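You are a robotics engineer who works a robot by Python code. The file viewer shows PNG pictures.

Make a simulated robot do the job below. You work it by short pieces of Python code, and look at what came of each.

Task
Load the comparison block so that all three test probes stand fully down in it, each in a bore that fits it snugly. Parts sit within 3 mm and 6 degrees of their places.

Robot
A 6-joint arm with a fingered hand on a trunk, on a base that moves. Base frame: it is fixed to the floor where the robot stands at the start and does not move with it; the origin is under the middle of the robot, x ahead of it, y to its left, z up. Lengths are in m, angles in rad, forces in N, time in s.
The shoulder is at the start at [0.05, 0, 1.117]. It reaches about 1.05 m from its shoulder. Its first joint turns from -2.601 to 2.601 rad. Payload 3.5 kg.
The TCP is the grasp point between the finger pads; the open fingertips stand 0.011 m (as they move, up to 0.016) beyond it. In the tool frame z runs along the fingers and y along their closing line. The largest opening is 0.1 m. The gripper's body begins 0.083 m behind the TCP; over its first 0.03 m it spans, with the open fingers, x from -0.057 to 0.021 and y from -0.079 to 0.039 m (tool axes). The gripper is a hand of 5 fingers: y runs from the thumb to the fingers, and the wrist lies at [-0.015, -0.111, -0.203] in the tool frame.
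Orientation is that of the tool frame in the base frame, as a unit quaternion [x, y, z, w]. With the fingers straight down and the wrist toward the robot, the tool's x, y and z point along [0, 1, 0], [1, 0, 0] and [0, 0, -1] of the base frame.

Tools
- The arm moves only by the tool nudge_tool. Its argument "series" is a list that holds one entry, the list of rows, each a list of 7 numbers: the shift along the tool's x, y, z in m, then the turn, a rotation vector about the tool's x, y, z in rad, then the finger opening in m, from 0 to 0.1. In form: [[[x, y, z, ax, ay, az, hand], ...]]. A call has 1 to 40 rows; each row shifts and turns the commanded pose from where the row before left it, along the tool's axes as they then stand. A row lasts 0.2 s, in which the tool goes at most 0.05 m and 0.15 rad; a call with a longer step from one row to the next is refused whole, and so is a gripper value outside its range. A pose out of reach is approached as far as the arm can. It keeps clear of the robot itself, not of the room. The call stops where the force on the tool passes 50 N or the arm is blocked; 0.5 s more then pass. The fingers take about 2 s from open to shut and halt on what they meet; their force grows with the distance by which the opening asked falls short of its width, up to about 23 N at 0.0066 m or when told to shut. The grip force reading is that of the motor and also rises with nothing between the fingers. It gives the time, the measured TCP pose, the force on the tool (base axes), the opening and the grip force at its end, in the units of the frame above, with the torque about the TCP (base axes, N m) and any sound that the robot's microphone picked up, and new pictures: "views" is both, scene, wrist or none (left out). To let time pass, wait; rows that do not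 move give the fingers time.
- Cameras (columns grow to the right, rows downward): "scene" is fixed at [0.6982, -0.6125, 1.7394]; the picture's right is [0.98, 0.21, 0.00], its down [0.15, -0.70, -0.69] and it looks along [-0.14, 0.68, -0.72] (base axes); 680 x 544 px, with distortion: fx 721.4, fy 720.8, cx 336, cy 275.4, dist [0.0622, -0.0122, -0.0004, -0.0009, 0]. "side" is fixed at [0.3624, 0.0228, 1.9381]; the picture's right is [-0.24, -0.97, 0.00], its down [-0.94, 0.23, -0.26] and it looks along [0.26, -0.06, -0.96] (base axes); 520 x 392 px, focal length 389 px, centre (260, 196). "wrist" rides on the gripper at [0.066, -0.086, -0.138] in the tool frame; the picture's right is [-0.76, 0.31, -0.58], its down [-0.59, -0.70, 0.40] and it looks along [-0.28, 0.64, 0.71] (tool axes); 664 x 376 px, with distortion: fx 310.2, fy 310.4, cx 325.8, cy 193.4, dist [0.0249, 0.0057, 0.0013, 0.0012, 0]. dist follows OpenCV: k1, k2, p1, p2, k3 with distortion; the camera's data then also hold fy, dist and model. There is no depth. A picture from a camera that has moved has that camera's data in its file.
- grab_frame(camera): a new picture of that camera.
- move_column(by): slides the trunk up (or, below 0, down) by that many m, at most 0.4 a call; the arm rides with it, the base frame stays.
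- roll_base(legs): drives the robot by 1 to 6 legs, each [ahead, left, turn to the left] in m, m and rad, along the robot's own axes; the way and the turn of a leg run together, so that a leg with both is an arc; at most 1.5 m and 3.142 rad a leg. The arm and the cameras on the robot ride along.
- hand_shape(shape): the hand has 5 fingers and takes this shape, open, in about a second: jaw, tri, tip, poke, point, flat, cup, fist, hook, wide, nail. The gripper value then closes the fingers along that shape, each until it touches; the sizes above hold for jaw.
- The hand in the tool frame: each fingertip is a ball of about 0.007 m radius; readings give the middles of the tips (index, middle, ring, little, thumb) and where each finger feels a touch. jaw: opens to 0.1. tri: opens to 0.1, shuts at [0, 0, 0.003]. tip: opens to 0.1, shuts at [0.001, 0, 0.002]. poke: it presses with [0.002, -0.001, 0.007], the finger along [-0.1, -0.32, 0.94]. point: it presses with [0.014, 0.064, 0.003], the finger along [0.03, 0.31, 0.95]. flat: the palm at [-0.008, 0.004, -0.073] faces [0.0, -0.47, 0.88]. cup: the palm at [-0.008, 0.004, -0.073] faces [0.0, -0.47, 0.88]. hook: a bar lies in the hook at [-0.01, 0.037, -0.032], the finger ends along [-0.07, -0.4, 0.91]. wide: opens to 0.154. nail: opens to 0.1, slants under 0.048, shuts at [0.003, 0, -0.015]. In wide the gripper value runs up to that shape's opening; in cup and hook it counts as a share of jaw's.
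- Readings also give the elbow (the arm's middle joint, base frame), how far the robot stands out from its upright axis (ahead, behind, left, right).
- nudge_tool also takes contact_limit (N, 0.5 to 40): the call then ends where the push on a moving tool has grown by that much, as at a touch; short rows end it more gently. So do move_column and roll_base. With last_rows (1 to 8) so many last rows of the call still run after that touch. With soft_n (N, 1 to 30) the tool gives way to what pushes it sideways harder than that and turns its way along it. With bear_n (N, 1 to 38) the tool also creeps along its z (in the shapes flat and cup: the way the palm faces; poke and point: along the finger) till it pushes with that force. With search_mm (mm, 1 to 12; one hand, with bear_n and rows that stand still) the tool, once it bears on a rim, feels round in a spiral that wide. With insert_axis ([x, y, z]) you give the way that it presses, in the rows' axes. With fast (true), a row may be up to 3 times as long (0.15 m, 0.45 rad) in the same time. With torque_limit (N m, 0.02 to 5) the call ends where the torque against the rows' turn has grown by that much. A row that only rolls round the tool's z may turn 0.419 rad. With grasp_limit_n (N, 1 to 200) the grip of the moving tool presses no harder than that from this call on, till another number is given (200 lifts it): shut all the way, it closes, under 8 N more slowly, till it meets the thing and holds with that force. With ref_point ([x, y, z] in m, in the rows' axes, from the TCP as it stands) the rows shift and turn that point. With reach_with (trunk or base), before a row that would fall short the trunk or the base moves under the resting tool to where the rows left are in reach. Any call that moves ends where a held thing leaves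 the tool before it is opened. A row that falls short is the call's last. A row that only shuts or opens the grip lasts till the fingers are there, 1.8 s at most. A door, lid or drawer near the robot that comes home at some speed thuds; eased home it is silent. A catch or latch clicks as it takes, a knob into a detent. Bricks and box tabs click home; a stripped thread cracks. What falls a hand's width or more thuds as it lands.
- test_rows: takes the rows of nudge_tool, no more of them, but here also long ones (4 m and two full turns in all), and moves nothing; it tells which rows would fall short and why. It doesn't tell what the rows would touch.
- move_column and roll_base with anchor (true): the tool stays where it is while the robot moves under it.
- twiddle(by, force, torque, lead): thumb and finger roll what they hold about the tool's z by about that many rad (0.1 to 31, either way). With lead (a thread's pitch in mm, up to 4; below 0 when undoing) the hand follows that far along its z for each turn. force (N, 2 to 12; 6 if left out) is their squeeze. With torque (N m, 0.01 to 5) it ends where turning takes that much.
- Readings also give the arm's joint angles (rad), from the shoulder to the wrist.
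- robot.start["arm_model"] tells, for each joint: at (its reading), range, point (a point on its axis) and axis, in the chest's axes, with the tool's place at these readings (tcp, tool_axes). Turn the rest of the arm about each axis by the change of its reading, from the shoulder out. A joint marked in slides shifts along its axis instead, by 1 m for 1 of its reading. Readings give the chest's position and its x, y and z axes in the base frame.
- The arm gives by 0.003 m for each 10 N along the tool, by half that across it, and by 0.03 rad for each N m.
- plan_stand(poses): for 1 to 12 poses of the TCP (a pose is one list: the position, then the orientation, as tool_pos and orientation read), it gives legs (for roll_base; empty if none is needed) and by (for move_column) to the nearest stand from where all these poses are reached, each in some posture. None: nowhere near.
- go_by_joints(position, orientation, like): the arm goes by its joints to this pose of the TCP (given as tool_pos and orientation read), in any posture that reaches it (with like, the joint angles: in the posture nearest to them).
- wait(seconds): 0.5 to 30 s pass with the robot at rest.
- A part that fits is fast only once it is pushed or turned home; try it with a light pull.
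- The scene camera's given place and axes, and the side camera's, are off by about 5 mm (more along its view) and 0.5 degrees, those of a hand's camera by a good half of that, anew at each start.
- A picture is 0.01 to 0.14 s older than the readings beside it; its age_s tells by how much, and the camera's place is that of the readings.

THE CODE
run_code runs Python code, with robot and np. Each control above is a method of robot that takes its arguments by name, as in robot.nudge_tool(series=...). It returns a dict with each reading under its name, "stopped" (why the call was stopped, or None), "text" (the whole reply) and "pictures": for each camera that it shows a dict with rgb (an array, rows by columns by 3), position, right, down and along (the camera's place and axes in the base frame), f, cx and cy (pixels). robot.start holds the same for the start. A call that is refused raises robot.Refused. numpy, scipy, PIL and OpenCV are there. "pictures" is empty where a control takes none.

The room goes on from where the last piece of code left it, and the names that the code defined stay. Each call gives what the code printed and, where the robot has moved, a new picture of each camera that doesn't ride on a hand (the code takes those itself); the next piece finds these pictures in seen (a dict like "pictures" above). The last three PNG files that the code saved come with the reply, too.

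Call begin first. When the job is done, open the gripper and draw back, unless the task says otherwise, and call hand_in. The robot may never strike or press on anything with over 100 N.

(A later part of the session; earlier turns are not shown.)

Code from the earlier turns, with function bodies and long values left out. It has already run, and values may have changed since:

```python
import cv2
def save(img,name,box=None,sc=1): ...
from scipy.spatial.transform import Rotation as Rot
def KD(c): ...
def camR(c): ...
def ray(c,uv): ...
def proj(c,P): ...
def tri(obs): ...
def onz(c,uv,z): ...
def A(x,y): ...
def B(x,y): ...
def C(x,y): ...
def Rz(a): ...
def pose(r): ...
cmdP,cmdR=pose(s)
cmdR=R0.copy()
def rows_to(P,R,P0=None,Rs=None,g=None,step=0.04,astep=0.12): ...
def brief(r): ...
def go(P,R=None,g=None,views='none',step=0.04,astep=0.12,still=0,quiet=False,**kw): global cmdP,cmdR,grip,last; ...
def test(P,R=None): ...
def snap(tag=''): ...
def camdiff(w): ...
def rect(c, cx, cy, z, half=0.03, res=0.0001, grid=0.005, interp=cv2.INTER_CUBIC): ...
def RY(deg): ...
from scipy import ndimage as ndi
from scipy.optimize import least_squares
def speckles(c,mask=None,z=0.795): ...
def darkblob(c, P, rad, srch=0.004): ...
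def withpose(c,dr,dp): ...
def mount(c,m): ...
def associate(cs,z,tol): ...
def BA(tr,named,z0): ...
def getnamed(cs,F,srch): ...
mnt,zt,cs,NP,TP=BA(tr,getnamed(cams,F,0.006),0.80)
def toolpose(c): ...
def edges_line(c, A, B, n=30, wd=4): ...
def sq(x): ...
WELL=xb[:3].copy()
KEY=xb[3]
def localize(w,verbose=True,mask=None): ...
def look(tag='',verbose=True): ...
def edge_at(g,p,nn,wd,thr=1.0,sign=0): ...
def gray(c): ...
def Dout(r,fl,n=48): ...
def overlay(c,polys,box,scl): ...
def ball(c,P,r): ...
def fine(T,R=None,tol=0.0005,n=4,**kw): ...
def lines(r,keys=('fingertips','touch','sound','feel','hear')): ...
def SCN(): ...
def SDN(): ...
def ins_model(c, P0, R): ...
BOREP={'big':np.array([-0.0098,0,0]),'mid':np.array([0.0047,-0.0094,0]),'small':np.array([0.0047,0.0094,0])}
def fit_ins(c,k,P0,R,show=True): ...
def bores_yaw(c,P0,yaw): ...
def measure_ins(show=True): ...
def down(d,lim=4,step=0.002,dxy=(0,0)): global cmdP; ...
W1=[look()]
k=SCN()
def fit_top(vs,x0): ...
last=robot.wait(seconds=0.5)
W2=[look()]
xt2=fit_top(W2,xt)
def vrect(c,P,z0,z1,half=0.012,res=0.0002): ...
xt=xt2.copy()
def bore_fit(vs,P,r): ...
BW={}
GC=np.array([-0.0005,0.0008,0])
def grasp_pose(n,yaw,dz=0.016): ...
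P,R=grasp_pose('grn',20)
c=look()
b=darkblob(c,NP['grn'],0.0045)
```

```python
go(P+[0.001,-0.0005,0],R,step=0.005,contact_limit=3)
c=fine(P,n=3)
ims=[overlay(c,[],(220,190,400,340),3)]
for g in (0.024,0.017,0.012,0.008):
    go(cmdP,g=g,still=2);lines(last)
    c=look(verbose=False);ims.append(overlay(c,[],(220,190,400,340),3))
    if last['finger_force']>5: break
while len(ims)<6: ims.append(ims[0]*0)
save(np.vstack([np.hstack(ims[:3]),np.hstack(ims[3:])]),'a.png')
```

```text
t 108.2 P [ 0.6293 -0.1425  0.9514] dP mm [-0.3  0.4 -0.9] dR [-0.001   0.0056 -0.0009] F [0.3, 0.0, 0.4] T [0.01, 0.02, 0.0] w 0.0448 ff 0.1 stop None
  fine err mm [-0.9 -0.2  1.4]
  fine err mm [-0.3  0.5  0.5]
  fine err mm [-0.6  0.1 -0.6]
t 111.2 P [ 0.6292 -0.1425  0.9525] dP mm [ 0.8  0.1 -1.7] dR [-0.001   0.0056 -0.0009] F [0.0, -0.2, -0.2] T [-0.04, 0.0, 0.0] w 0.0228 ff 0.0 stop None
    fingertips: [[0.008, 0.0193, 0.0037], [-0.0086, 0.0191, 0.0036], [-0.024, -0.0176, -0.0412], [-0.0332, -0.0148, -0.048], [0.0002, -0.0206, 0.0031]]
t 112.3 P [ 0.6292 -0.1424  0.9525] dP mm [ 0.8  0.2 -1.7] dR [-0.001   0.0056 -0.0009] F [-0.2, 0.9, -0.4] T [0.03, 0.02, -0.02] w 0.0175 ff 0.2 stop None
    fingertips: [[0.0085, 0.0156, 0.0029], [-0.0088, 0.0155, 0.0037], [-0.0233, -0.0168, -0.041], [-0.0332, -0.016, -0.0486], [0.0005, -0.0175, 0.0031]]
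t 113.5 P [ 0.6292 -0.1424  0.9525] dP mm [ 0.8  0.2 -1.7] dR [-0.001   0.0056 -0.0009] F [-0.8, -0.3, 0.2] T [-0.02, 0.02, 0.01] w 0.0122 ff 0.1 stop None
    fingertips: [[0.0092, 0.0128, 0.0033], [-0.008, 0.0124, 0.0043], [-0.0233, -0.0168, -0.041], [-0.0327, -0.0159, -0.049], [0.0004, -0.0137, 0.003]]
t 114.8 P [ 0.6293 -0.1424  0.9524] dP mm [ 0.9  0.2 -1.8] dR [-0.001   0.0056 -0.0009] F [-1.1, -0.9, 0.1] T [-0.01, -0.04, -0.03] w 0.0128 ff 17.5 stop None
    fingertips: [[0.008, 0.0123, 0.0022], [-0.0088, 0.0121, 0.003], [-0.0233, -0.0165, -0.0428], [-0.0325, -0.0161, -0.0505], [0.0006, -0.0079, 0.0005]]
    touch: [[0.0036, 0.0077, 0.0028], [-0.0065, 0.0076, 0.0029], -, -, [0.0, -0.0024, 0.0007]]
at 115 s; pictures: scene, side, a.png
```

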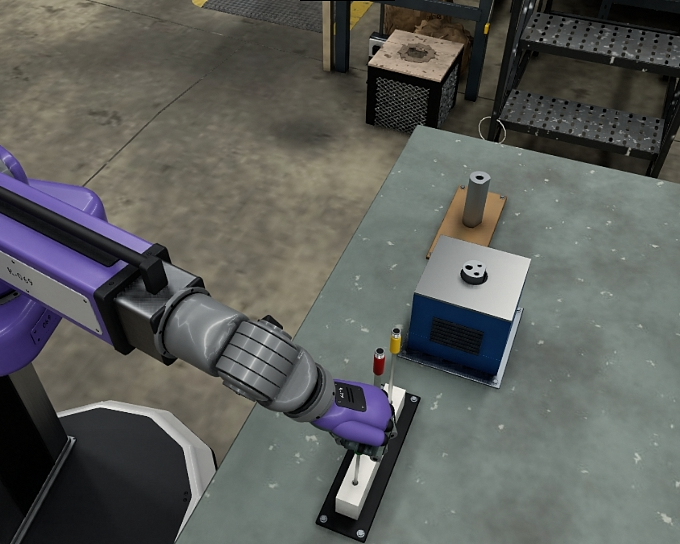

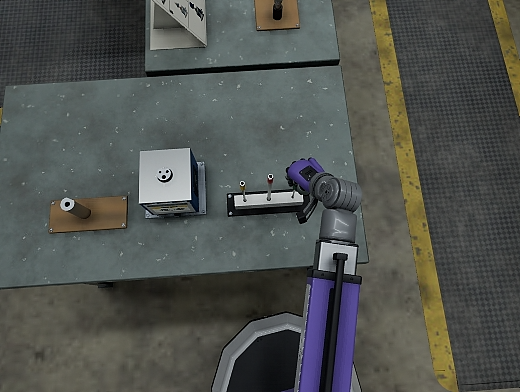

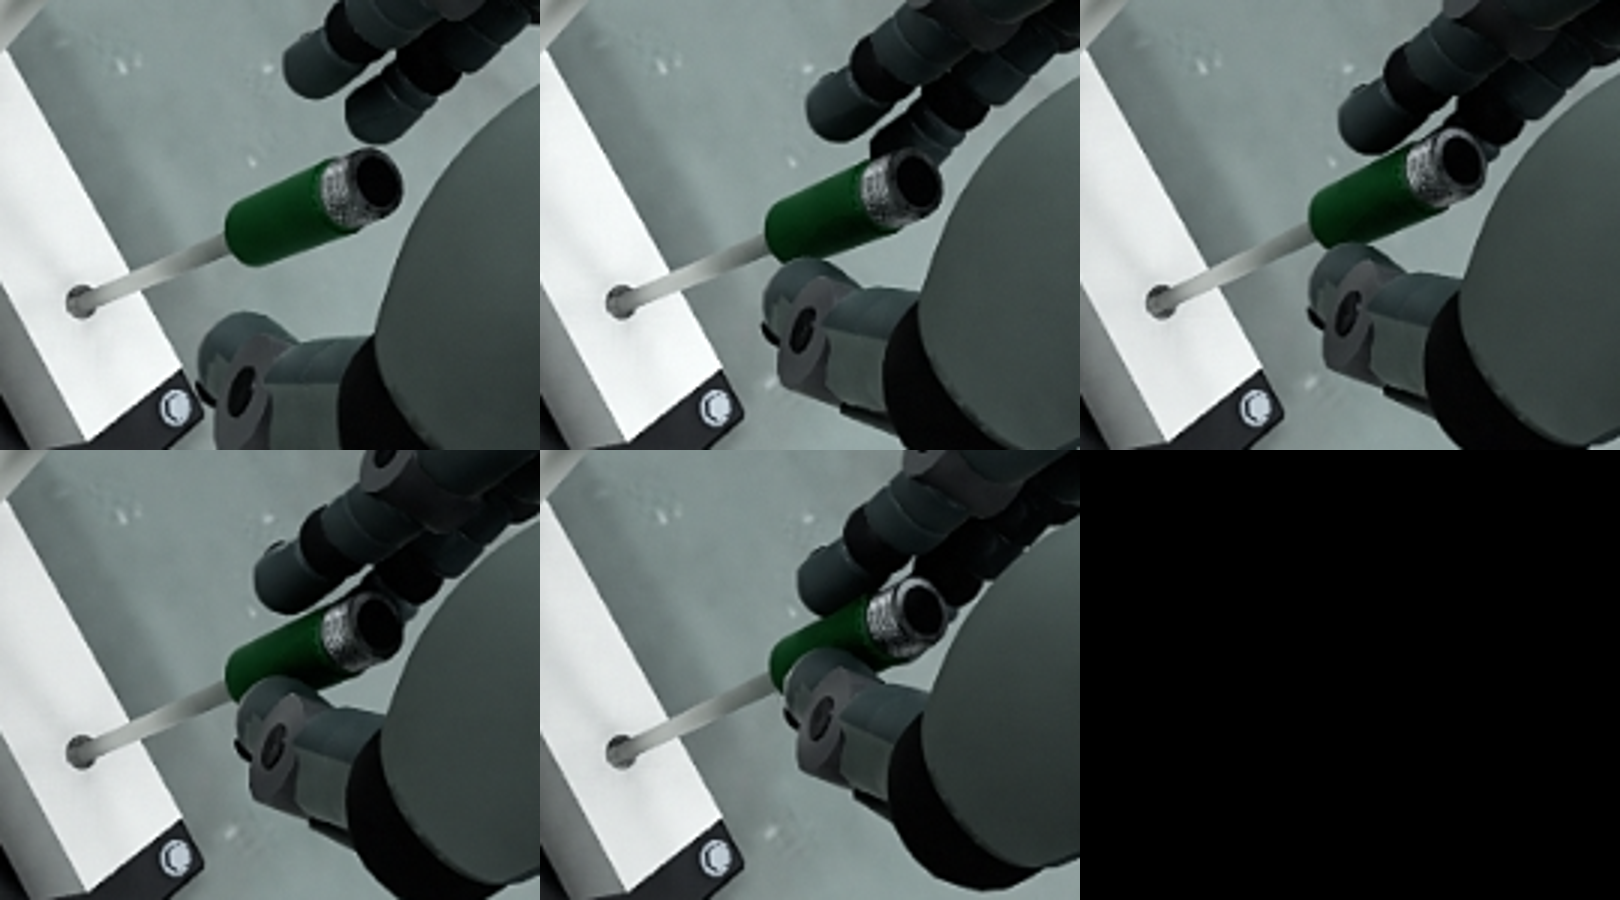

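```python
go(cmdP-cmdR@np.array([0,0.003,0]),step=0.001,still=2);lines(last)
r=go(cmdP+[0,0,0.05],step=0.003,contact_limit=5,still=0);lines(last,('touch','mean','sound'))
last=robot.wait(seconds=1);brief(last)
c=look();k=SCN()
save(np.hstack([overlay(c,[],(200,200,400,350),5),overlay(k,[],(310,360,410,510),5)]),'a.png')
```

```text
t 116.3 P [ 0.6258 -0.1427  0.9526] dP mm [ 0.2  0.9 -1.6] dR [-0.001   0.0056 -0.0009] F [0.6, -0.2, 0.9] T [0.03, -0.03, 0.0] w 0.012 ff 8.2 stop None
    fingertips: [[0.008, 0.0123, 0.0022], [-0.0092, 0.0112, 0.0026], [-0.0237, -0.0209, -0.0548], [-0.0314, -0.0173, -0.0626], [0.001, -0.0093, 0.0019]]
    touch: [[0.0037, 0.0078, 0.0031], [-0.0058, 0.0085, 0.0027], -, -, [-0.0006, -0.0041, 0.0016]]
t 120.2 P [ 0.6261 -0.144   1.0024] dP mm [ 0.5 -0.4 -1.8] dR [-0.0005  0.0028 -0.0009] F [-0.3, 0.8, -1.0] T [-0.01, -0.02, 0.02] w 0.0088 ff 1.9 stop None
    touch: [-, [-0.0046, 0.0073, 0.0043], -, -, [-0.0007, -0.0038, 0.0029]]
t 121.2 P [ 0.6261 -0.144   1.0024] dP mm [ 0.5 -0.4 -1.8] dR [ 0.0007  0.0044 -0.0037] F [0.2, 0.0, -0.7] T [-0.01, 0.0, 0.01] w 0.0072 ff 0.7 stop None
 loc n 18 px 0.09 corr [ 0.4  0.6  1.2 -0.8  0.7 -1.2] tool [ 0.6255 -0.144   1.002 ] tool-cmd mm [-0.1 -0.4 -2.3] mrad [-0.   4.4 -1.1]
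at 121 s; pictures: scene, side, a.png
```

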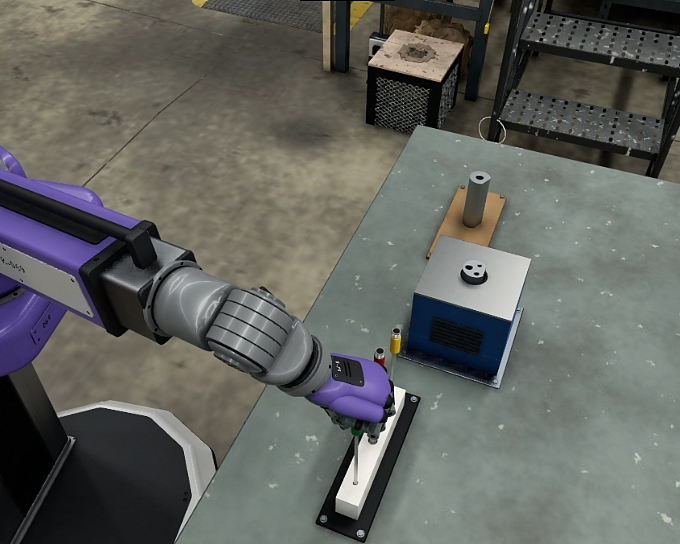

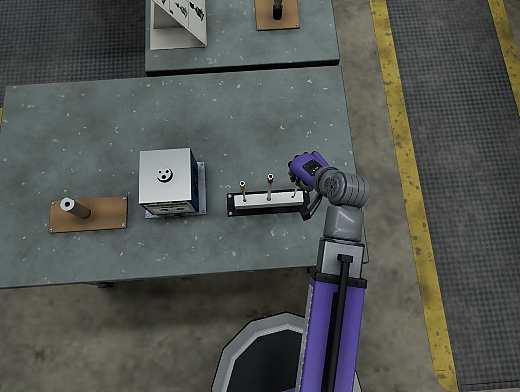

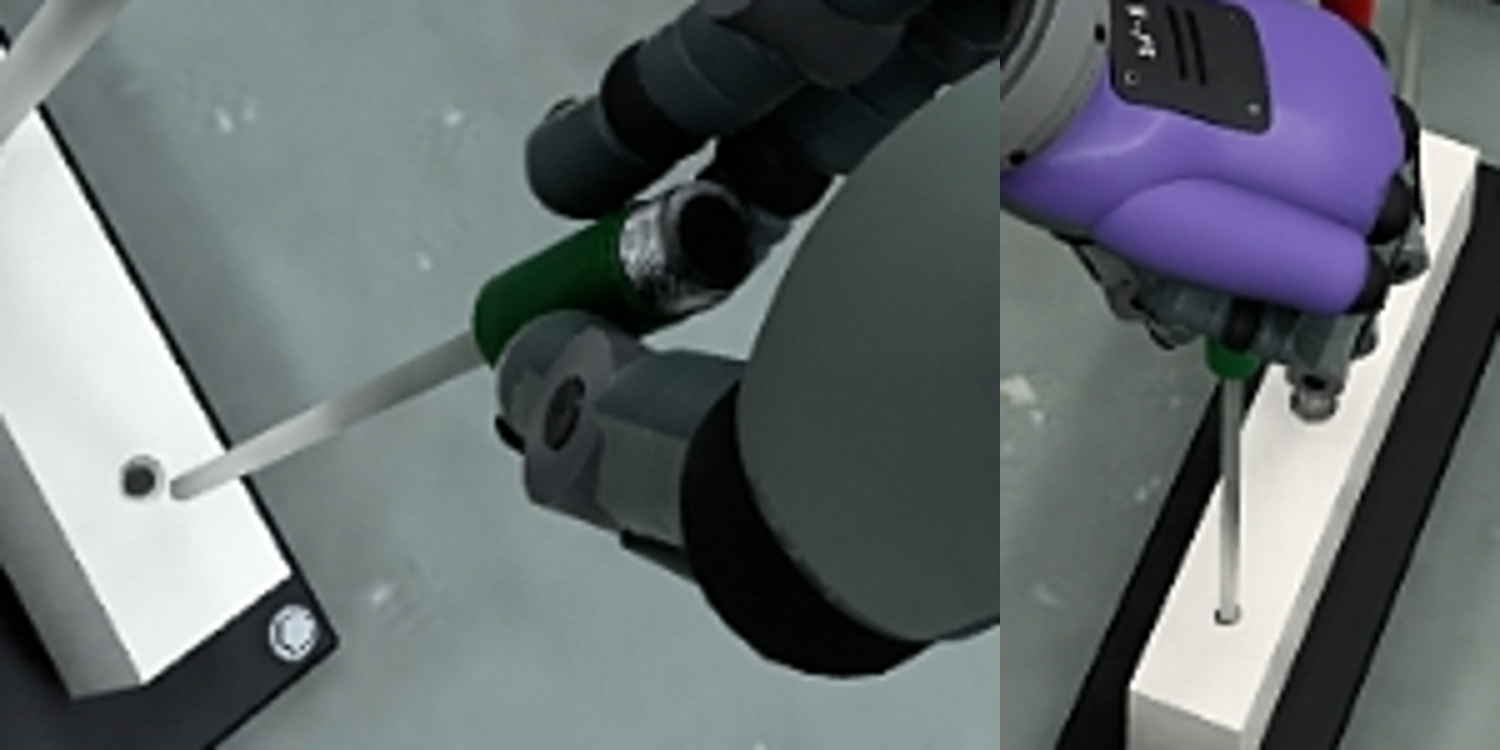

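```python
go(cmdP,g=0.0,still=4,grasp_limit_n=10);lines(last)
last=robot.wait(seconds=2);brief(last);lines(last)
c=look();k=SCN()
last=robot.wait(seconds=2);brief(last);lines(last)
c2=look()
save(np.hstack([overlay(c,[],(220,200,380,330),5),overlay(c2,[],(220,200,380,330),5)]),'a.png')
```

```text
t 122.8 P [ 0.6261 -0.144   1.0024] dP mm [ 0.5 -0.4 -1.8] dR [ 0.0007  0.0044 -0.0037] F [0.4, 0.4, -0.6] T [-0.01, -0.01, 0.01] w 0.0054 ff 7.1 stop None
    fingertips: [[0.0087, 0.0107, 0.0029], [-0.0094, 0.0106, 0.0038], [-0.0225, -0.0196, -0.0545], [-0.032, -0.0172, -0.0626], [0.0008, -0.0082, 0.0036]]
    touch: [[0.0048, 0.009, 0.0037], [-0.006, 0.0073, 0.0041], -, -, [-0.0003, -0.0041, 0.0029]]
t 124.8 P [ 0.6261 -0.144   1.0024] dP mm [ 0.5 -0.4 -1.8] dR [ 0.0007  0.0044 -0.0037] F [0.4, 0.1, -0.1] T [0.02, -0.01, -0.02] w 0.0064 ff 7.6 stop None
    fingertips: [[0.0087, 0.0107, 0.0029], [-0.0094, 0.0106, 0.0038], [-0.0231, -0.0193, -0.0548], [-0.032, -0.0172, -0.0626], [0.002, -0.0099, 0.002]]
    touch: [[0.0044, 0.0077, 0.0037], [-0.0046, 0.0077, 0.0037], -, -, [0.0003, -0.0043, 0.0035]]
 loc n 19 px 0.1 corr [ 0.4  0.9  1.2 -0.7  0.7 -1. ] tool [ 0.6255 -0.144   1.0022] tool-cmd mm [-0.1 -0.4 -2. ] mrad [-0.   4.7 -1.1]
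t 126.8 P [ 0.6261 -0.144   1.0024] dP mm [ 0.5 -0.4 -1.8] dR [ 0.0007  0.0044 -0.0037] F [-0.5, -0.4, 0.1] T [0.01, 0.03, 0.01] w 0.0064 ff 7.3 stop None
    fingertips: [[0.0087, 0.0107, 0.0029], [-0.0094, 0.0106, 0.0038], [-0.0231, -0.0193, -0.0548], [-0.032, -0.0172, -0.0626], [0.002, -0.0099, 0.002]]
    touch: [[0.005, 0.0085, 0.0034], [-0.0056, 0.007, 0.0041], -, -, [0.0002, -0.0041, 0.0033]]
 loc n 18 px 0.11 corr [ 0.3  0.7  1.3 -0.7  0.7 -1.1] tool [ 0.6255 -0.144   1.0021] tool-cmd mm [-0.1 -0.5 -2.1] mrad [-0.1  4.5 -1.1]
at 127 s; pictures: scene, side, a.png
```

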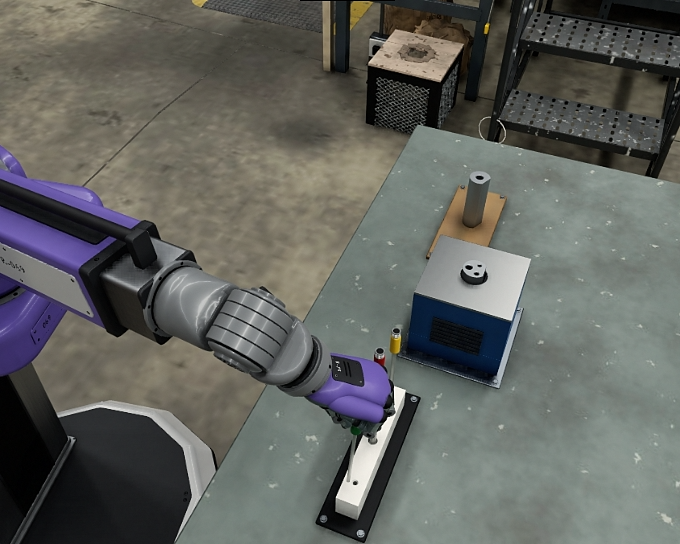

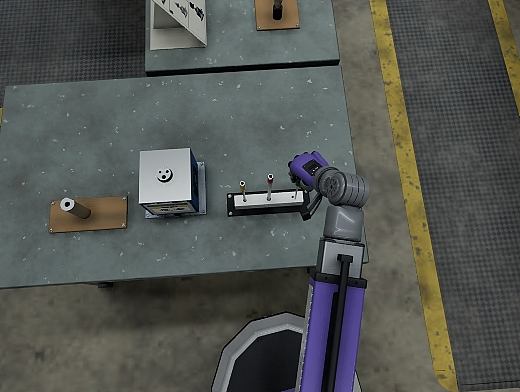

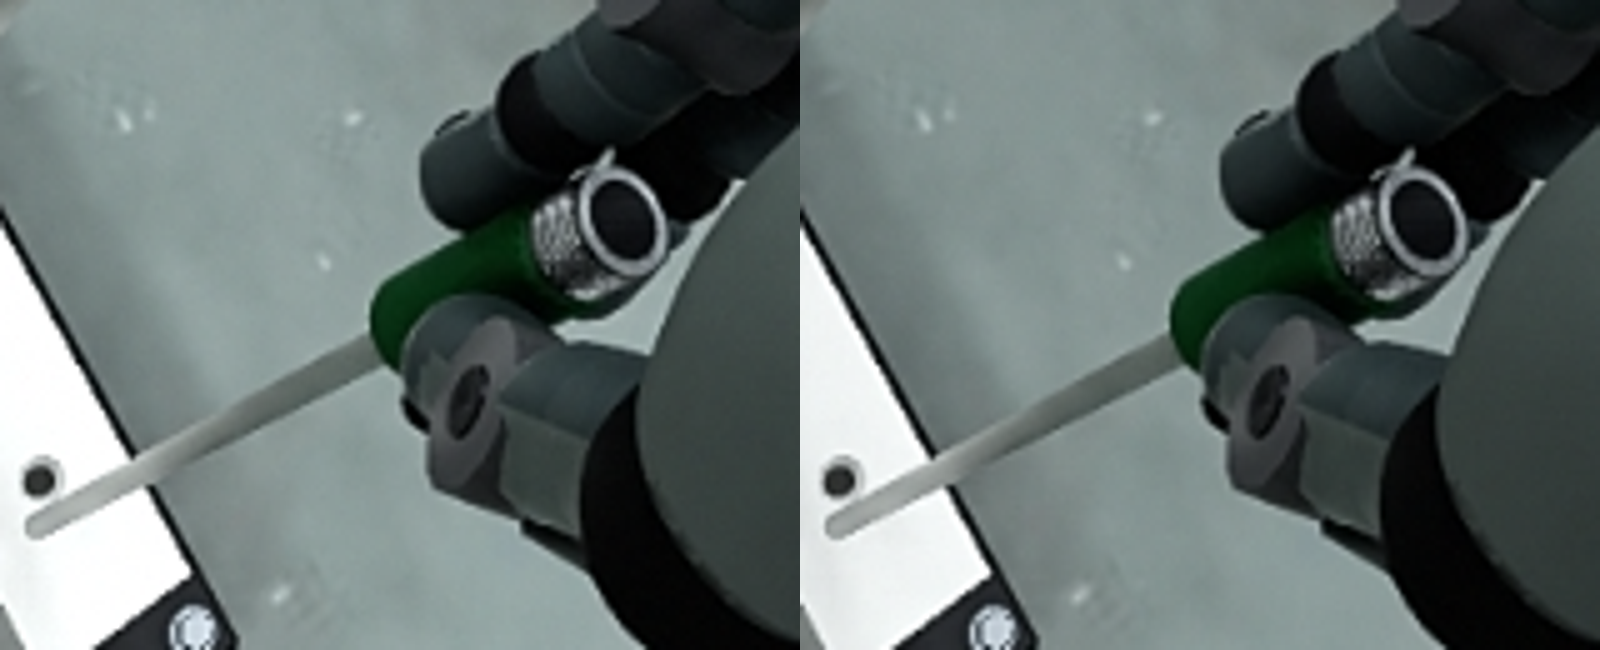

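```python
go([cmdP[0]+0.03,cmdP[1],1.13],step=0.015)
go([0.76,-0.12,1.13],step=0.02)
go([0.76,0.2,1.13],step=0.02,still=3);lines(last)
c=look();k=SCN()
save(np.hstack([overlay(c,[],(200,200,400,350),5),overlay(k,[],(430,150,530,300),5)]),'a.png')
```

```text
t 129.1 P [ 0.6556 -0.142   1.1292] dP mm [ 0.   1.6 -0.8] dR [ 0.0007  0.0044 -0.0037] F [-0.6, -0.1, -0.4] T [0.01, -0.04, 0.01] w 0.0064 ff 7.2 stop None
t 130.8 P [ 0.7599 -0.1179  1.1289] dP mm [-0.1  2.1 -1.1] dR [ 0.0023  0.0033 -0.0009] F [-1.2, 0.6, -0.6] T [0.0, 0.01, 0.01] w 0.0064 ff 7.3 stop None
t 135.3 P [0.758  0.2026 1.1295] dP mm [-2.   2.6 -0.5] dR [ 0.0011  0.0016 -0.0009] F [-0.1, -0.9, -0.8] T [-0.02, -0.04, 0.0] w 0.0064 ff 7.3 stop None
    fingertips: [[0.008, 0.0106, 0.0025], [-0.0094, 0.0106, 0.0038], [-0.0231, -0.0204, -0.0554], [-0.032, -0.0172, -0.0626], [0.0006, -0.0099, 0.0036]]
    touch: [[0.004, 0.008, 0.0034], [-0.0057, 0.0069, 0.0039], -, -, [-0.0012, -0.0039, 0.0029]]
 loc n 26 px 0.05 corr [-0.8  0.5  0.4 -0.4 -0.6  0.3] tool [0.7585 0.2029 1.1282] tool-cmd mm [-1.5  2.9 -1.8] mrad [ 1.6  1.1 -0.2]
at 135 s; pictures: scene, side, a.png
```

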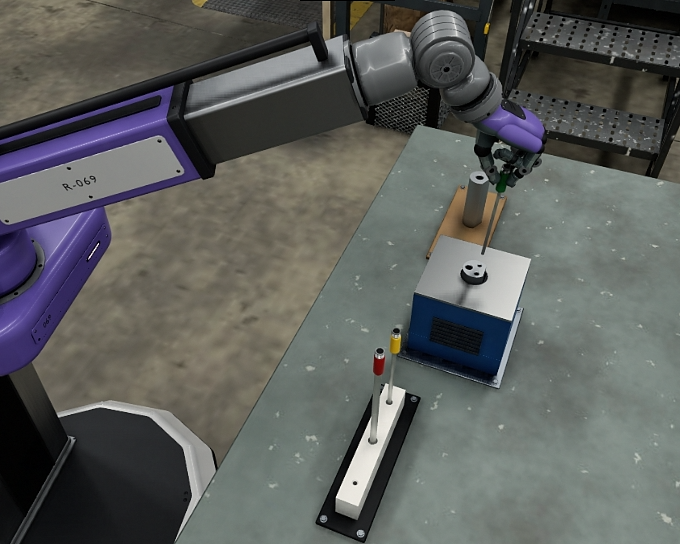

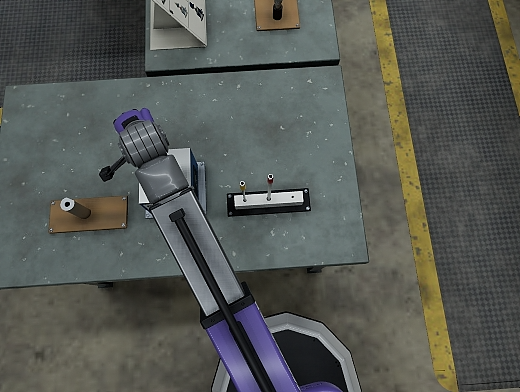

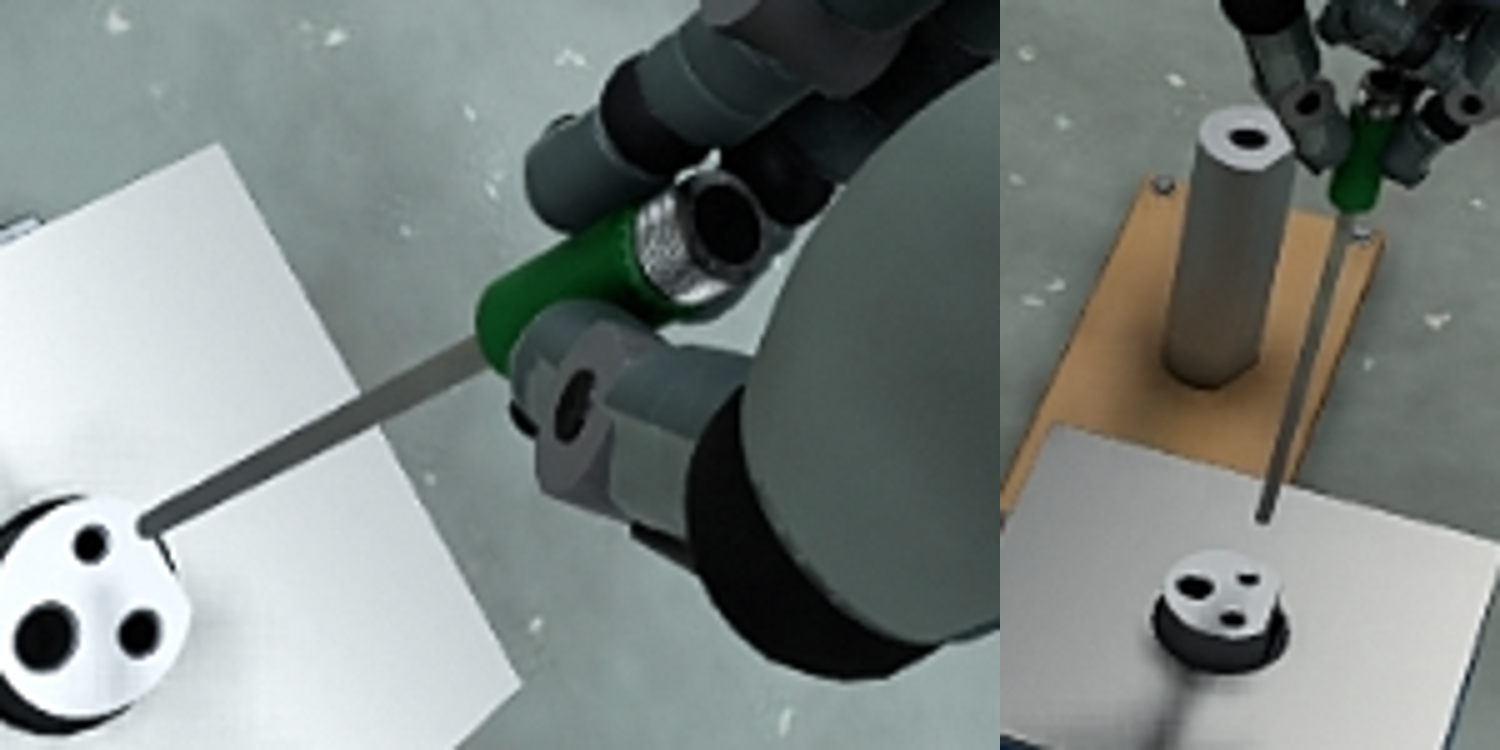

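```python
def stem_pts(c,tip,ax,r,s0,s1,wd,n=30):
    g=gray(c);out=[];H,W=g.shape
    for s_ in np.linspace(s0,s1,n):
        P=tip+ax*s_;v=P-c['position'];u=np.cross(v,ax);u/=np.linalg.norm(u)
        p,pa,pb,q=proj(c,[P,P+u*r,P-u*r,P+ax*1e-3]);d=(q-p)/np.linalg.norm(q-p);nn=np.array([-d[1],d[0]]);hw=abs((pa-pb)@nn)/2
        if not(12<p[0]<W-12 and 12<p[1]<H-12): continue
        ss=np.arange(-wd-hw-2,wd+hw+2,0.1)
        pr=np.mean([ndi.map_coordinates(g,[p[1]+ss*nn[1]+t*d[1],p[0]+ss*nn[0]+t*d[0]],order=3,prefilter=False) for t in(-1,0,1)],0)
        gr=np.abs(np.gradient(ndi.gaussian_filter1d(pr,3,mode='nearest')))
        off=np.arange(-wd,wd+.01,0.05);ga=np.interp(off-hw,ss,gr);gb=np.interp(off+hw,ss,gr);scv=np.sqrt(ga*gb);j=scv.argmax()
        if scv[j]<0.7 or j in(0,len(off)-1): continue
        e=[]
        for sg in(-1,1):
            m=np.abs(ss-(off[j]+sg*hw))<0.8;e.append(ss[m][gr[m].argmax()])
        out.append((p+nn*np.mean(e),s_,(e[1]-e[0])/hw*r))
    return out
def fit_probe(c,k,tip,ax,r,L,wds=(5,2,1.5),smin=0.003,usetip=True,show=True,extra=(),smaxk=None,Lsig=0.003):
    views=[c,k]+list(extra);L0=L
    for wd in wds:
        S=[stem_pts(v,tip,ax,r,smin,(L-0.06 if i==0 or smaxk is None else smaxk),wd) for i,v in enumerate(views)]
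        TE=[]
        if usetip:
            for v in views[:2]:
                vv=v['position']-tip;h=vv-ax*(vv@ax);h/=np.linalg.norm(h)
                p,q=proj(v,[tip+h*r*0.8,tip+h*r*0.8-ax*1e-3]);d=(q-p)/np.linalg.norm(q-p)
                e=edge_at(gray(v),p,d,max(wd,2),1.0)
                if e is not None: TE.append((v,h,e,d))
        tb=darkblob(c,tip+ax*L,0.0043,0.003)
        RS=[[ray(v,e[0]) for e in s_] for v,s_ in zip(views,S)]
        def un(x):
            a=ax+np.array([x[3],x[4],0]);return tip+x[:3],a/np.linalg.norm(a),L+x[5]
        def f(x):
            t,a,l=un(x);res=[]
            for v,rs in zip(views,RS):
                if not rs: continue
                o=rs[0][0];nrm=np.cross(t-o,a);nrm/=np.linalg.norm(nrm)
                res+=list(np.array([d for _,d in rs])@nrm*v['f'])
            for v,h,e,d in TE: res.append((proj(v,t+h*r*0.8)[0]-e)@d)
            if tb: res+=list(proj(c,t+a*l)[0]-tb[0])
            return np.r_[res,x[:3]*20,x[3:5]*1,(l-L0)/Lsig*0.3]
        so=least_squares(f,np.zeros(6),loss='cauchy',f_scale=0.4,x_scale=0.001);tip,ax,L=un(so.x)
    if show:
        print('  tip',tip,'tilt deg',np.round(np.degrees(ax[:2]),2),'L',round(L,4),'n',[len(s_) for s_ in S],len(TE),tb is not None,'res',np.round(np.median(np.abs(so.fun)),2),'dia',np.round(1e3*np.median([e[2] for e in S[0]]),2) if S[0] else None)
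        ims=[];a=np.linspace(0,2*np.pi,20);ring=np.c_[np.cos(a),np.sin(a),0*a]
        for v,s_ in zip(views[:2],S):
            ends=proj(v,[tip,tip+ax*L]);lo=ends.min(0)-25;hi=ends.max(0)+25;scl=700/(hi[1]-lo[1]) if v is k else min(5,700/(hi[1]-lo[1]))
            box=(int(lo[0]),int(lo[1]),int(hi[0]),int(hi[1]))
            im=overlay(v,[(tip+ax*np.linspace(0,L,50)[:,None],(255,0,0)),(tip+ring*r,(0,255,255)),(tip+ax*L+ring*0.0045,(0,255,255))]+[(BW[n]+ring*q,(255,255,0)) for n,q in(('big',0.006),('mid',0.0044),('small',0.0036))],box,scl)
            ims.append(np.pad(im,((0,max(0,720-im.shape[0])),(0,0),(0,0)))[:720])
        save(np.hstack(ims),'a.png')
    return tip,ax,L
t0_,e0=tri([(c,(200+150/5-.5,200+526/5-.5)),(k,(430+263/5-.5,150+519/5-.5))])
t1_,e1=tri([(c,(200+727/5-.5,200+222/5-.5)),(k,(430+381/5-.5,150+80/5-.5))])
print(t0_,e0,t1_,e1,np.linalg.norm(t1_-t0_))
tip,ax,L=fit_probe(c,k,t0_,(t1_-t0_)/np.linalg.norm(t1_-t0_),0.00225,0.16)
tp,tR=toolpose(c);tipT=tR.T@(tip-tp);axT=tR.T@ax;print(tipT,axT)
```

```text
[0.7543 0.2011 0.9787] [array([-0.2,  0.3]), array([ 0.2, -0. ])] [0.7609 0.2046 1.1432] [array([-0.7,  1.2]), array([ 0.5, -0.3])] 0.16464510241650715
  tip [0.7542 0.2014 0.978 ] tilt deg [2.41 1.16] L 0.16 n [30, 30] 2 False res 0.04 dia 4.6
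[-0.0002 -0.0045  0.1502] [ 0.0066  0.046  -0.9989]
at 135 s; pictures: a.png
```

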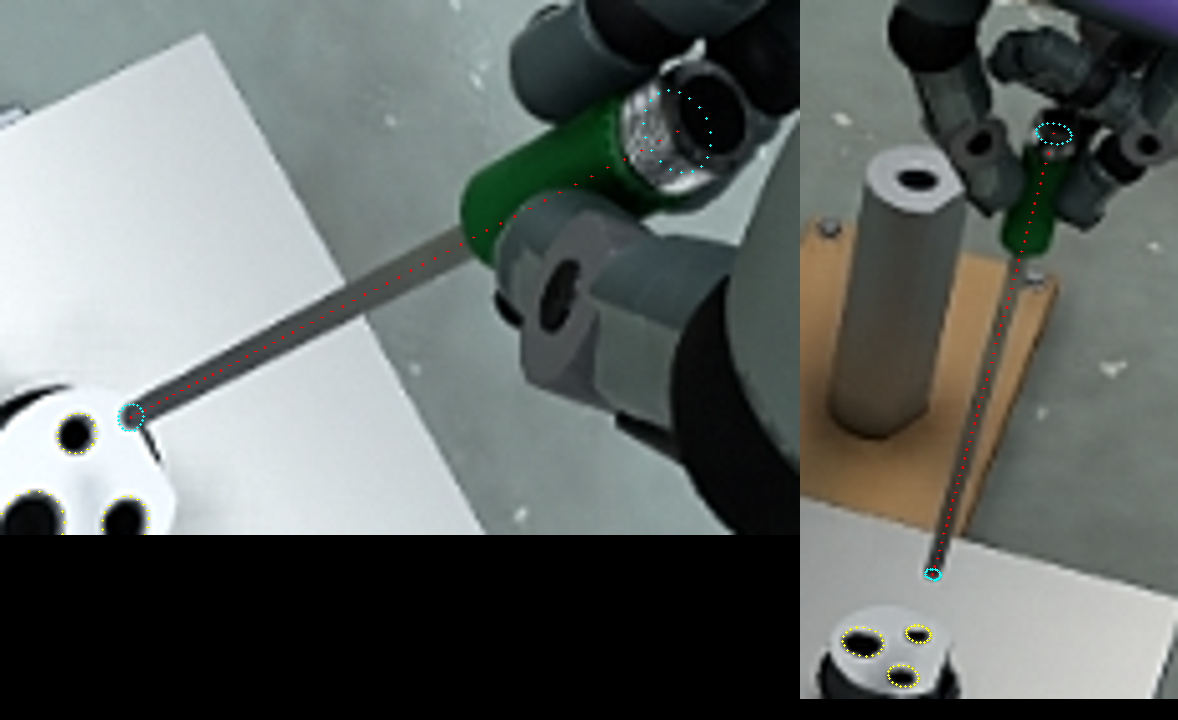

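```python
PR=dict(r=0.00225,L=0.165)
def meas(**kw):
    global tip,ax,tipT,axT,tp,tR,c,k
    c=look(verbose=False);k=SCN();tp,tR=toolpose(c)
    tip,ax,_=fit_probe(c,k,tp+tR@tipT,tR@axT,PR['r'],PR['L'],**kw)
    tipT=tR.T@(tip-tp);axT=tR.T@ax
    print('  tip-bore mm',np.round((tip-BW[PR['bore']])*1e3,2),'tipT',np.round(tipT*1e3,1))
def align(h,rot=True,step=0.004):
    dR=Rot.align_vectors([[0,0,1.]],[ax])[0].as_matrix() if rot else np.eye(3)
    newtp=BW[PR['bore']]+[0,0,h]-dR@(tip-tp)
    go(cmdP+(newtp-tp),dR@cmdR,step=step,astep=0.015,still=2)
PR['bore']='small'
align(0.015);meas()
align(0.006);meas()
align(0.003,False,0.002);meas(wds=(2,1.5))
```

```text
t 136.6 P [0.7517 0.1993 1.119 ] dP mm [-1.7  1.   0.1] dR [-0.0025 -0.0021 -0.0009] F [0.9, -0.2, -0.1] T [0.0, -0.03, -0.02] w 0.0064 ff 7.1 stop None
  tip [0.7545 0.2001 0.9686] tilt deg [-0.12  0.18] L 0.165 n [30, 30] 2 False res 0.03 dia 4.6
  tip-bore mm [ 0.67 -2.61 16.68] tipT [ -0.   -4.7 150.3]
t 137.7 P [0.7508 0.1999 1.1072] dP mm [-2.2 -0.5 -1. ] dR [ 0.0012 -0.0017  0.0009] F [0.5, 0.9, 0.5] T [0.0, 0.01, -0.03] w 0.0064 ff 6.6 stop None
  tip [0.7536 0.2023 0.9548] tilt deg [ 0.04 -0.24] L 0.165 n [30, 30] 2 False res 0.03 dia 4.59
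  tip-bore mm [-0.2  -0.41  2.92] tipT [ -0.1  -4.7 151.9]
t 138.4 P [0.7505 0.2011 1.1059] dP mm [-2.7  0.3 -2.4] dR [ 0.0012 -0.0017  0.0009] F [-0.4, -0.3, -0.1] T [0.01, 0.0, 0.0] w 0.0064 ff 7.2 stop None
  tip [0.7535 0.2035 0.9531] tilt deg [ 0.14 -0.21] L 0.165 n [30, 30] 2 False res 0.04 dia 4.59
  tip-bore mm [-0.3   0.77  1.17] tipT [  0.   -5.  153.5]
at 138 s; pictures: scene, side, a.png
```

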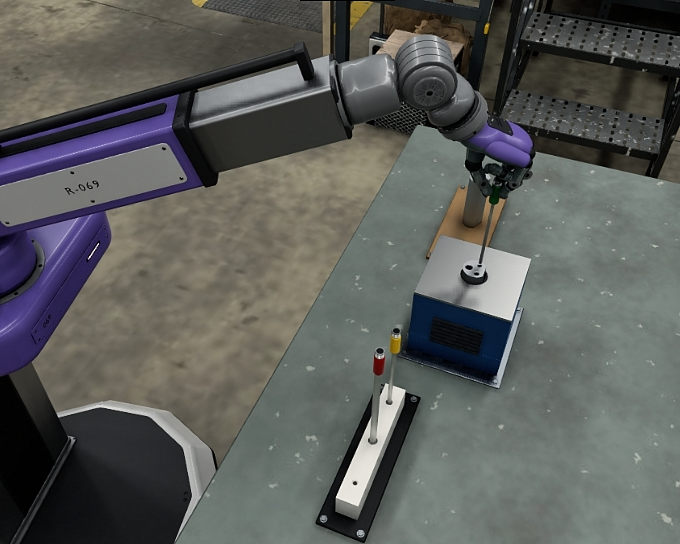

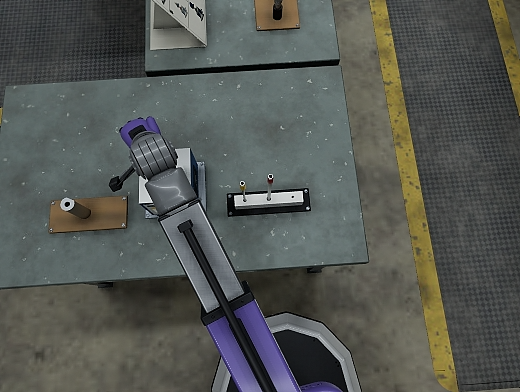

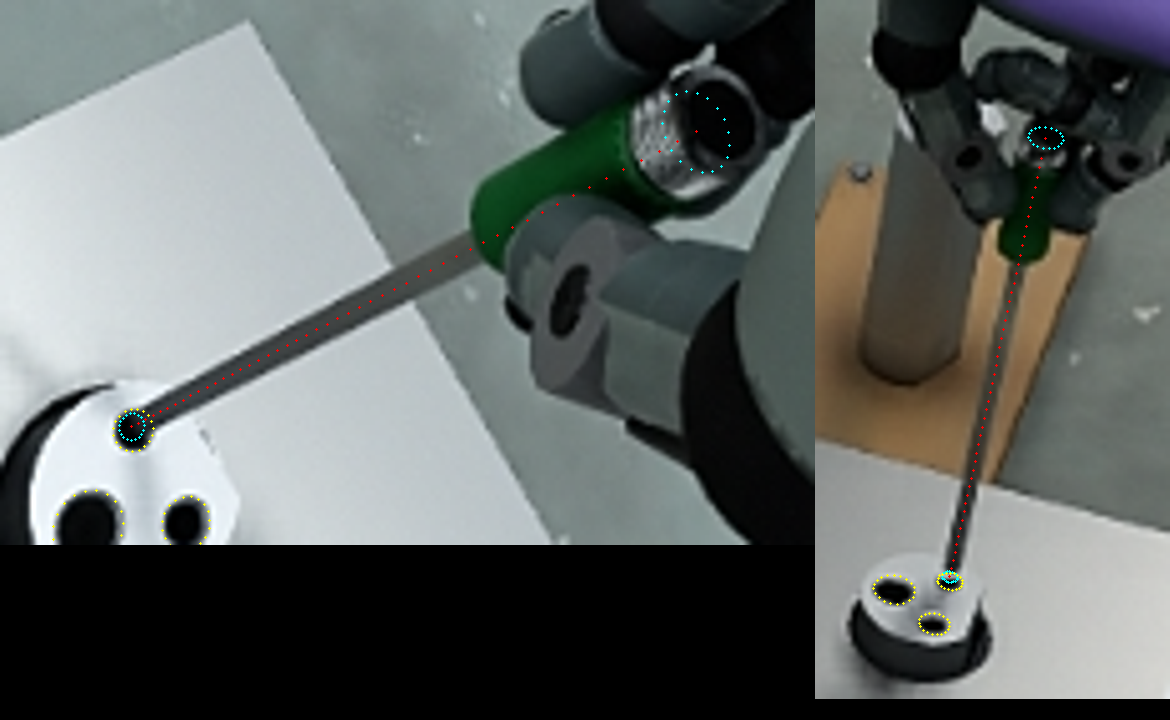

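```python
tipT=tipT+axT*(tipT[2]-0.1503)
go(cmdP+[0.0002,-0.0005,-0.002],step=0.001,still=2);meas(wds=(2,1.5),usetip=False,smin=0.008)
e=tip-BW['small']
if np.abs(e[:2]).max()>0.0007:
    go(cmdP-[0.7*e[0],0.7*e[1],0],still=2);meas(wds=(2,1.5),usetip=False,smin=0.008)
r=down(0.012,2.5,0.0007)
last=robot.wait(seconds=0.5);brief(last)
meas(wds=(2,1.5),usetip=False,smin=0.02)
```

```text
t 139.5 P [0.7537 0.2001 1.104 ] dP mm [ 0.3 -0.2 -2.3] dR [ 0.0012 -0.0017  0.0009] F [0.5, 0.1, -0.5] T [-0.03, -0.01, -0.03] w 0.0062 ff 7.2 stop None
  tip [0.7556 0.2029 0.9543] tilt deg [-0.38 -0.39] L 0.165 n [30, 30] 0 False res 0.03 dia 4.61
  tip-bore mm [1.76 0.18 2.43] tipT [ -0.1  -3.3 150.4]
t 140.2 P [0.7518 0.2001 1.1064] dP mm [-0.4 -0.1  0.1] dR [ 0.0016 -0.0044  0.0008] F [0.3, 1.1, 0.4] T [-0.04, -0.03, -0.02] w 0.0057 ff 6.9 stop None
  tip [0.7551 0.2026 0.9551] tilt deg [-0.53 -0.37] L 0.165 n [30, 30] 0 False res 0.02 dia 4.64
  tip-bore mm [ 1.22 -0.09  3.2 ] tipT [ -0.1  -3.3 150.4]
t 144.1 P [0.7518 0.1998 1.092 ] dP mm [-0.4 -0.4 -2.3] dR [ 0.0012 -0.0017  0.0009] F [0.4, -0.9, -0.4] T [0.03, 0.05, 0.0] w 0.006 ff 7.0 stop None
t 144.6 P [0.7517 0.1998 1.0921] dP mm [-0.5 -0.4 -2.2] dR [ 0.0012 -0.0017  0.0009] F [-0.5, -0.5, 0.0] T [0.02, 0.01, 0.0] w 0.0063 ff 7.3 stop None
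  tip [0.7537 0.2029 0.9413] tilt deg [ 0.45 -0.17] L 0.165 n [30, 30] 0 False res 0.03 dia 4.63
  tip-bore mm [ -0.1    0.16 -10.63] tipT [ -0.   -5.4 150.3]
at 145 s; pictures: scene, side, a.png
```

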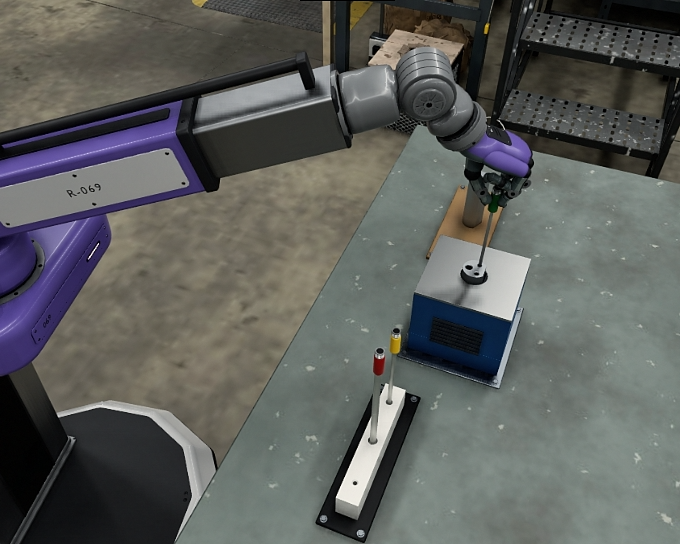

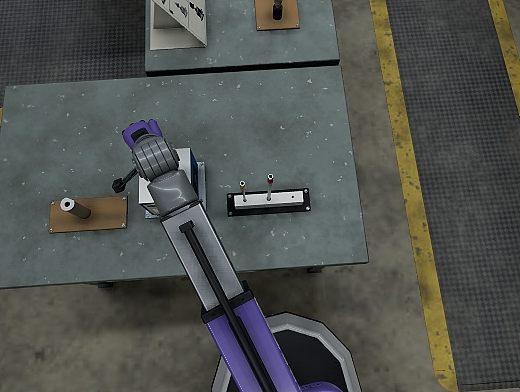

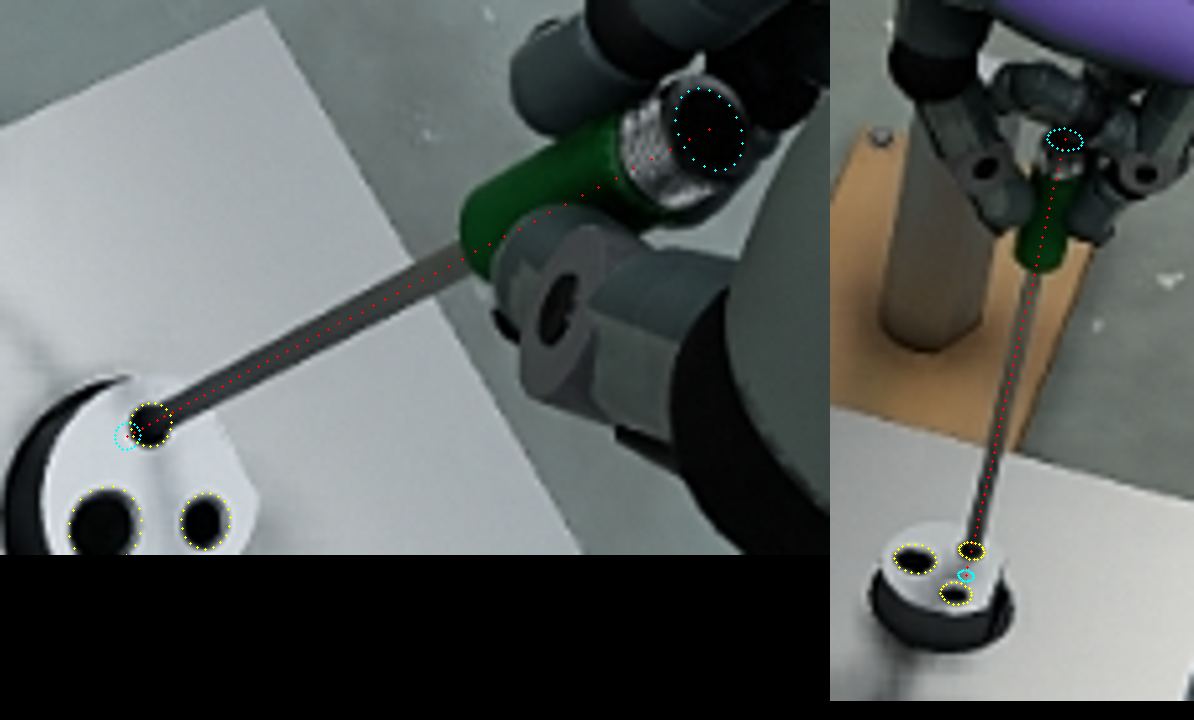

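```python
def depth_now():
    c=look(verbose=False);tp,tR=toolpose(c);t=tp+tR@tipT;h=t+tR@axT*(tipT[2]);
    print('  depth mm',round((BW[PR['bore']][2]-t[2])*1e3,1),'handle-bore xy mm',np.round((h-BW[PR['bore']])[:2]*1e3,1))
    return c,h
ims=[]
for d in (0.02,0.02,0.02,0.015,0.015,0.012):
    cc,h=depth_now();ims.append(overlay(cc,[],(220,200,380,330),3))
    e=np.clip((BW[PR['bore']]-h)[:2]*0.6,-0.001,0.001)
    r=down(d,3,0.0015,dxy=e)
    if r['stopped']: break
last=robot.wait(seconds=0.5);brief(last);lines(last)
cc,h=depth_now();ims.append(overlay(cc,[],(220,200,380,330),3))
while len(ims)<8: ims.append(ims[0]*0)
save(np.vstack([np.hstack(ims[:4]),np.hstack(ims[4:8])]),'a.png')
```

```text
depth mm 10.6 handle-bore xy mm [ 1.1 -0.3]
t 147.9 P [0.7504 0.1993 1.0732] dP mm [-1.1 -1.1 -1.1] dR [ 0.0012 -0.0017  0.0009] F [-1.0, 0.1, -0.2] T [-0.02, -0.02, 0.0] w 0.0063 ff 6.8 stop None
  depth mm 29.3 handle-bore xy mm [-0.  -0.7]
t 151.2 P [0.7506 0.199  1.0529] dP mm [-0.9 -1.8 -1.4] dR [ 0.0016 -0.0044  0.0008] F [0.2, -0.3, -0.8] T [-0.01, 0.02, -0.01] w 0.0063 ff 6.7 stop None
  depth mm 49.4 handle-bore xy mm [ 0.  -1.5]
t 154.3 P [0.7507 0.2008 1.0334] dP mm [-0.8 -0.9 -0.9] dR [ 0.0016 -0.0044  0.0008] F [0.5, -0.2, -0.7] T [0.02, 0.01, 0.01] w 0.0063 ff 6.7 stop None
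  depth mm 68.9 handle-bore xy mm [0.1 0.3]
t 156.9 P [0.7515 0.2021 1.0178] dP mm [ 0.   0.6 -1.5] dR [ 0.0012 -0.0017  0.0009] F [0.0, 0.0, -0.9] T [-0.02, 0.03, 0.0] w 0.0062 ff 7.0 stop None
  depth mm 84.4 handle-bore xy mm [0.3 0.1]
t 159.5 P [0.7511 0.2009 1.0029] dP mm [-0.2 -0.6 -1.4] dR [ 0.0012 -0.0017  0.0009] F [-0.5, 0.1, -0.4] T [0.01, 0.0, 0.03] w 0.0062 ff 7.4 stop None
  depth mm 99.7 handle-bore xy mm [-0.1 -0.2]
t 160.8 P [0.7494 0.1997 1.0015] dP mm [-2.  -1.9  9.2] dR [ 0.0016 -0.0044  0.0008] F [1.0, 0.5, 1.0] T [0.02, 0.0, 0.02] w 0.008 ff 9.9 stop stopped in row 4: the force on the tool changed by as much as was asked; the commanded pose now lies on the row's line, as far along as the tool got
clock: 160.8
tool_pos: [0.7494, 0.1997, 1.0015]
orientation: [0.573, 0.819, 0.023, 0.011]
ft_force: [1.0, 0.5, 1.0]
torque: [0.02, 0.0, 0.02]
gripper_width: 0.008
finger_force: 9.9
shape: tri
fingertips: [[0.0082, 0.012, 0.0037], [-0.0094, 0.0106, 0.0038], [-0.0231, -0.0204, -0.0554], [-0.032, -0.0172, -0.0626], [0.0004, -0.009, 0.0021]]
touch: [[0.0043, 0.0083, 0.0029], [-0.0056, 0.0067, 0.004], -, -, [-0.0009, -0.0037, 0.0038]]
joint angles: [-0.236, 1.707, 0.0, 0.134, 0.094, -1.018, -0.131]
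elbow: [0.547, 0.1203, 1.1885]
joints allow a turn about the tool's z of: [2.094, -1.047]
trunk travel left (down, up): [-0.612, 0.098]
robot x, y, heading: [0.0004, 0.0016, -0.0]
stands out: [0.8, 0.31, 0.31, 0.31]
chest position: [0.0016, 0.0004, 1.1179]
chest axes: [[1.0, 0.0, -0.0008], [0.0, 1.0, -0.001], [0.0008, 0.001, 1.0]]
stopped in row 4: the force on the tool changed by as much as was asked; the commanded pose now lies on the row's line, as far along as the tool got
t 161.4 P [0.7494 0.1997 1.0015] dP mm [0. 0. 0.] dR [ 0.0016 -0.0044  0.0008] F [0.3, 0.0, 1.5] T [-0.01, -0.01, 0.0] w 0.0063 ff 6.9 stop None
    fingertips: [[0.0087, 0.0123, 0.0027], [-0.0095, 0.01, 0.0042], [-0.0231, -0.0204, -0.0554], [-0.032, -0.0172, -0.0626], [0.0004, -0.009, 0.0021]]
    touch: [[0.0034, 0.0073, 0.0036], [-0.0062, 0.007, 0.0033], -, -, [-0.0004, -0.003, 0.0028]]
  depth mm 100.4 handle-bore xy mm [-0.9 -0.9]
at 161 s; pictures: scene, side, a.png
```

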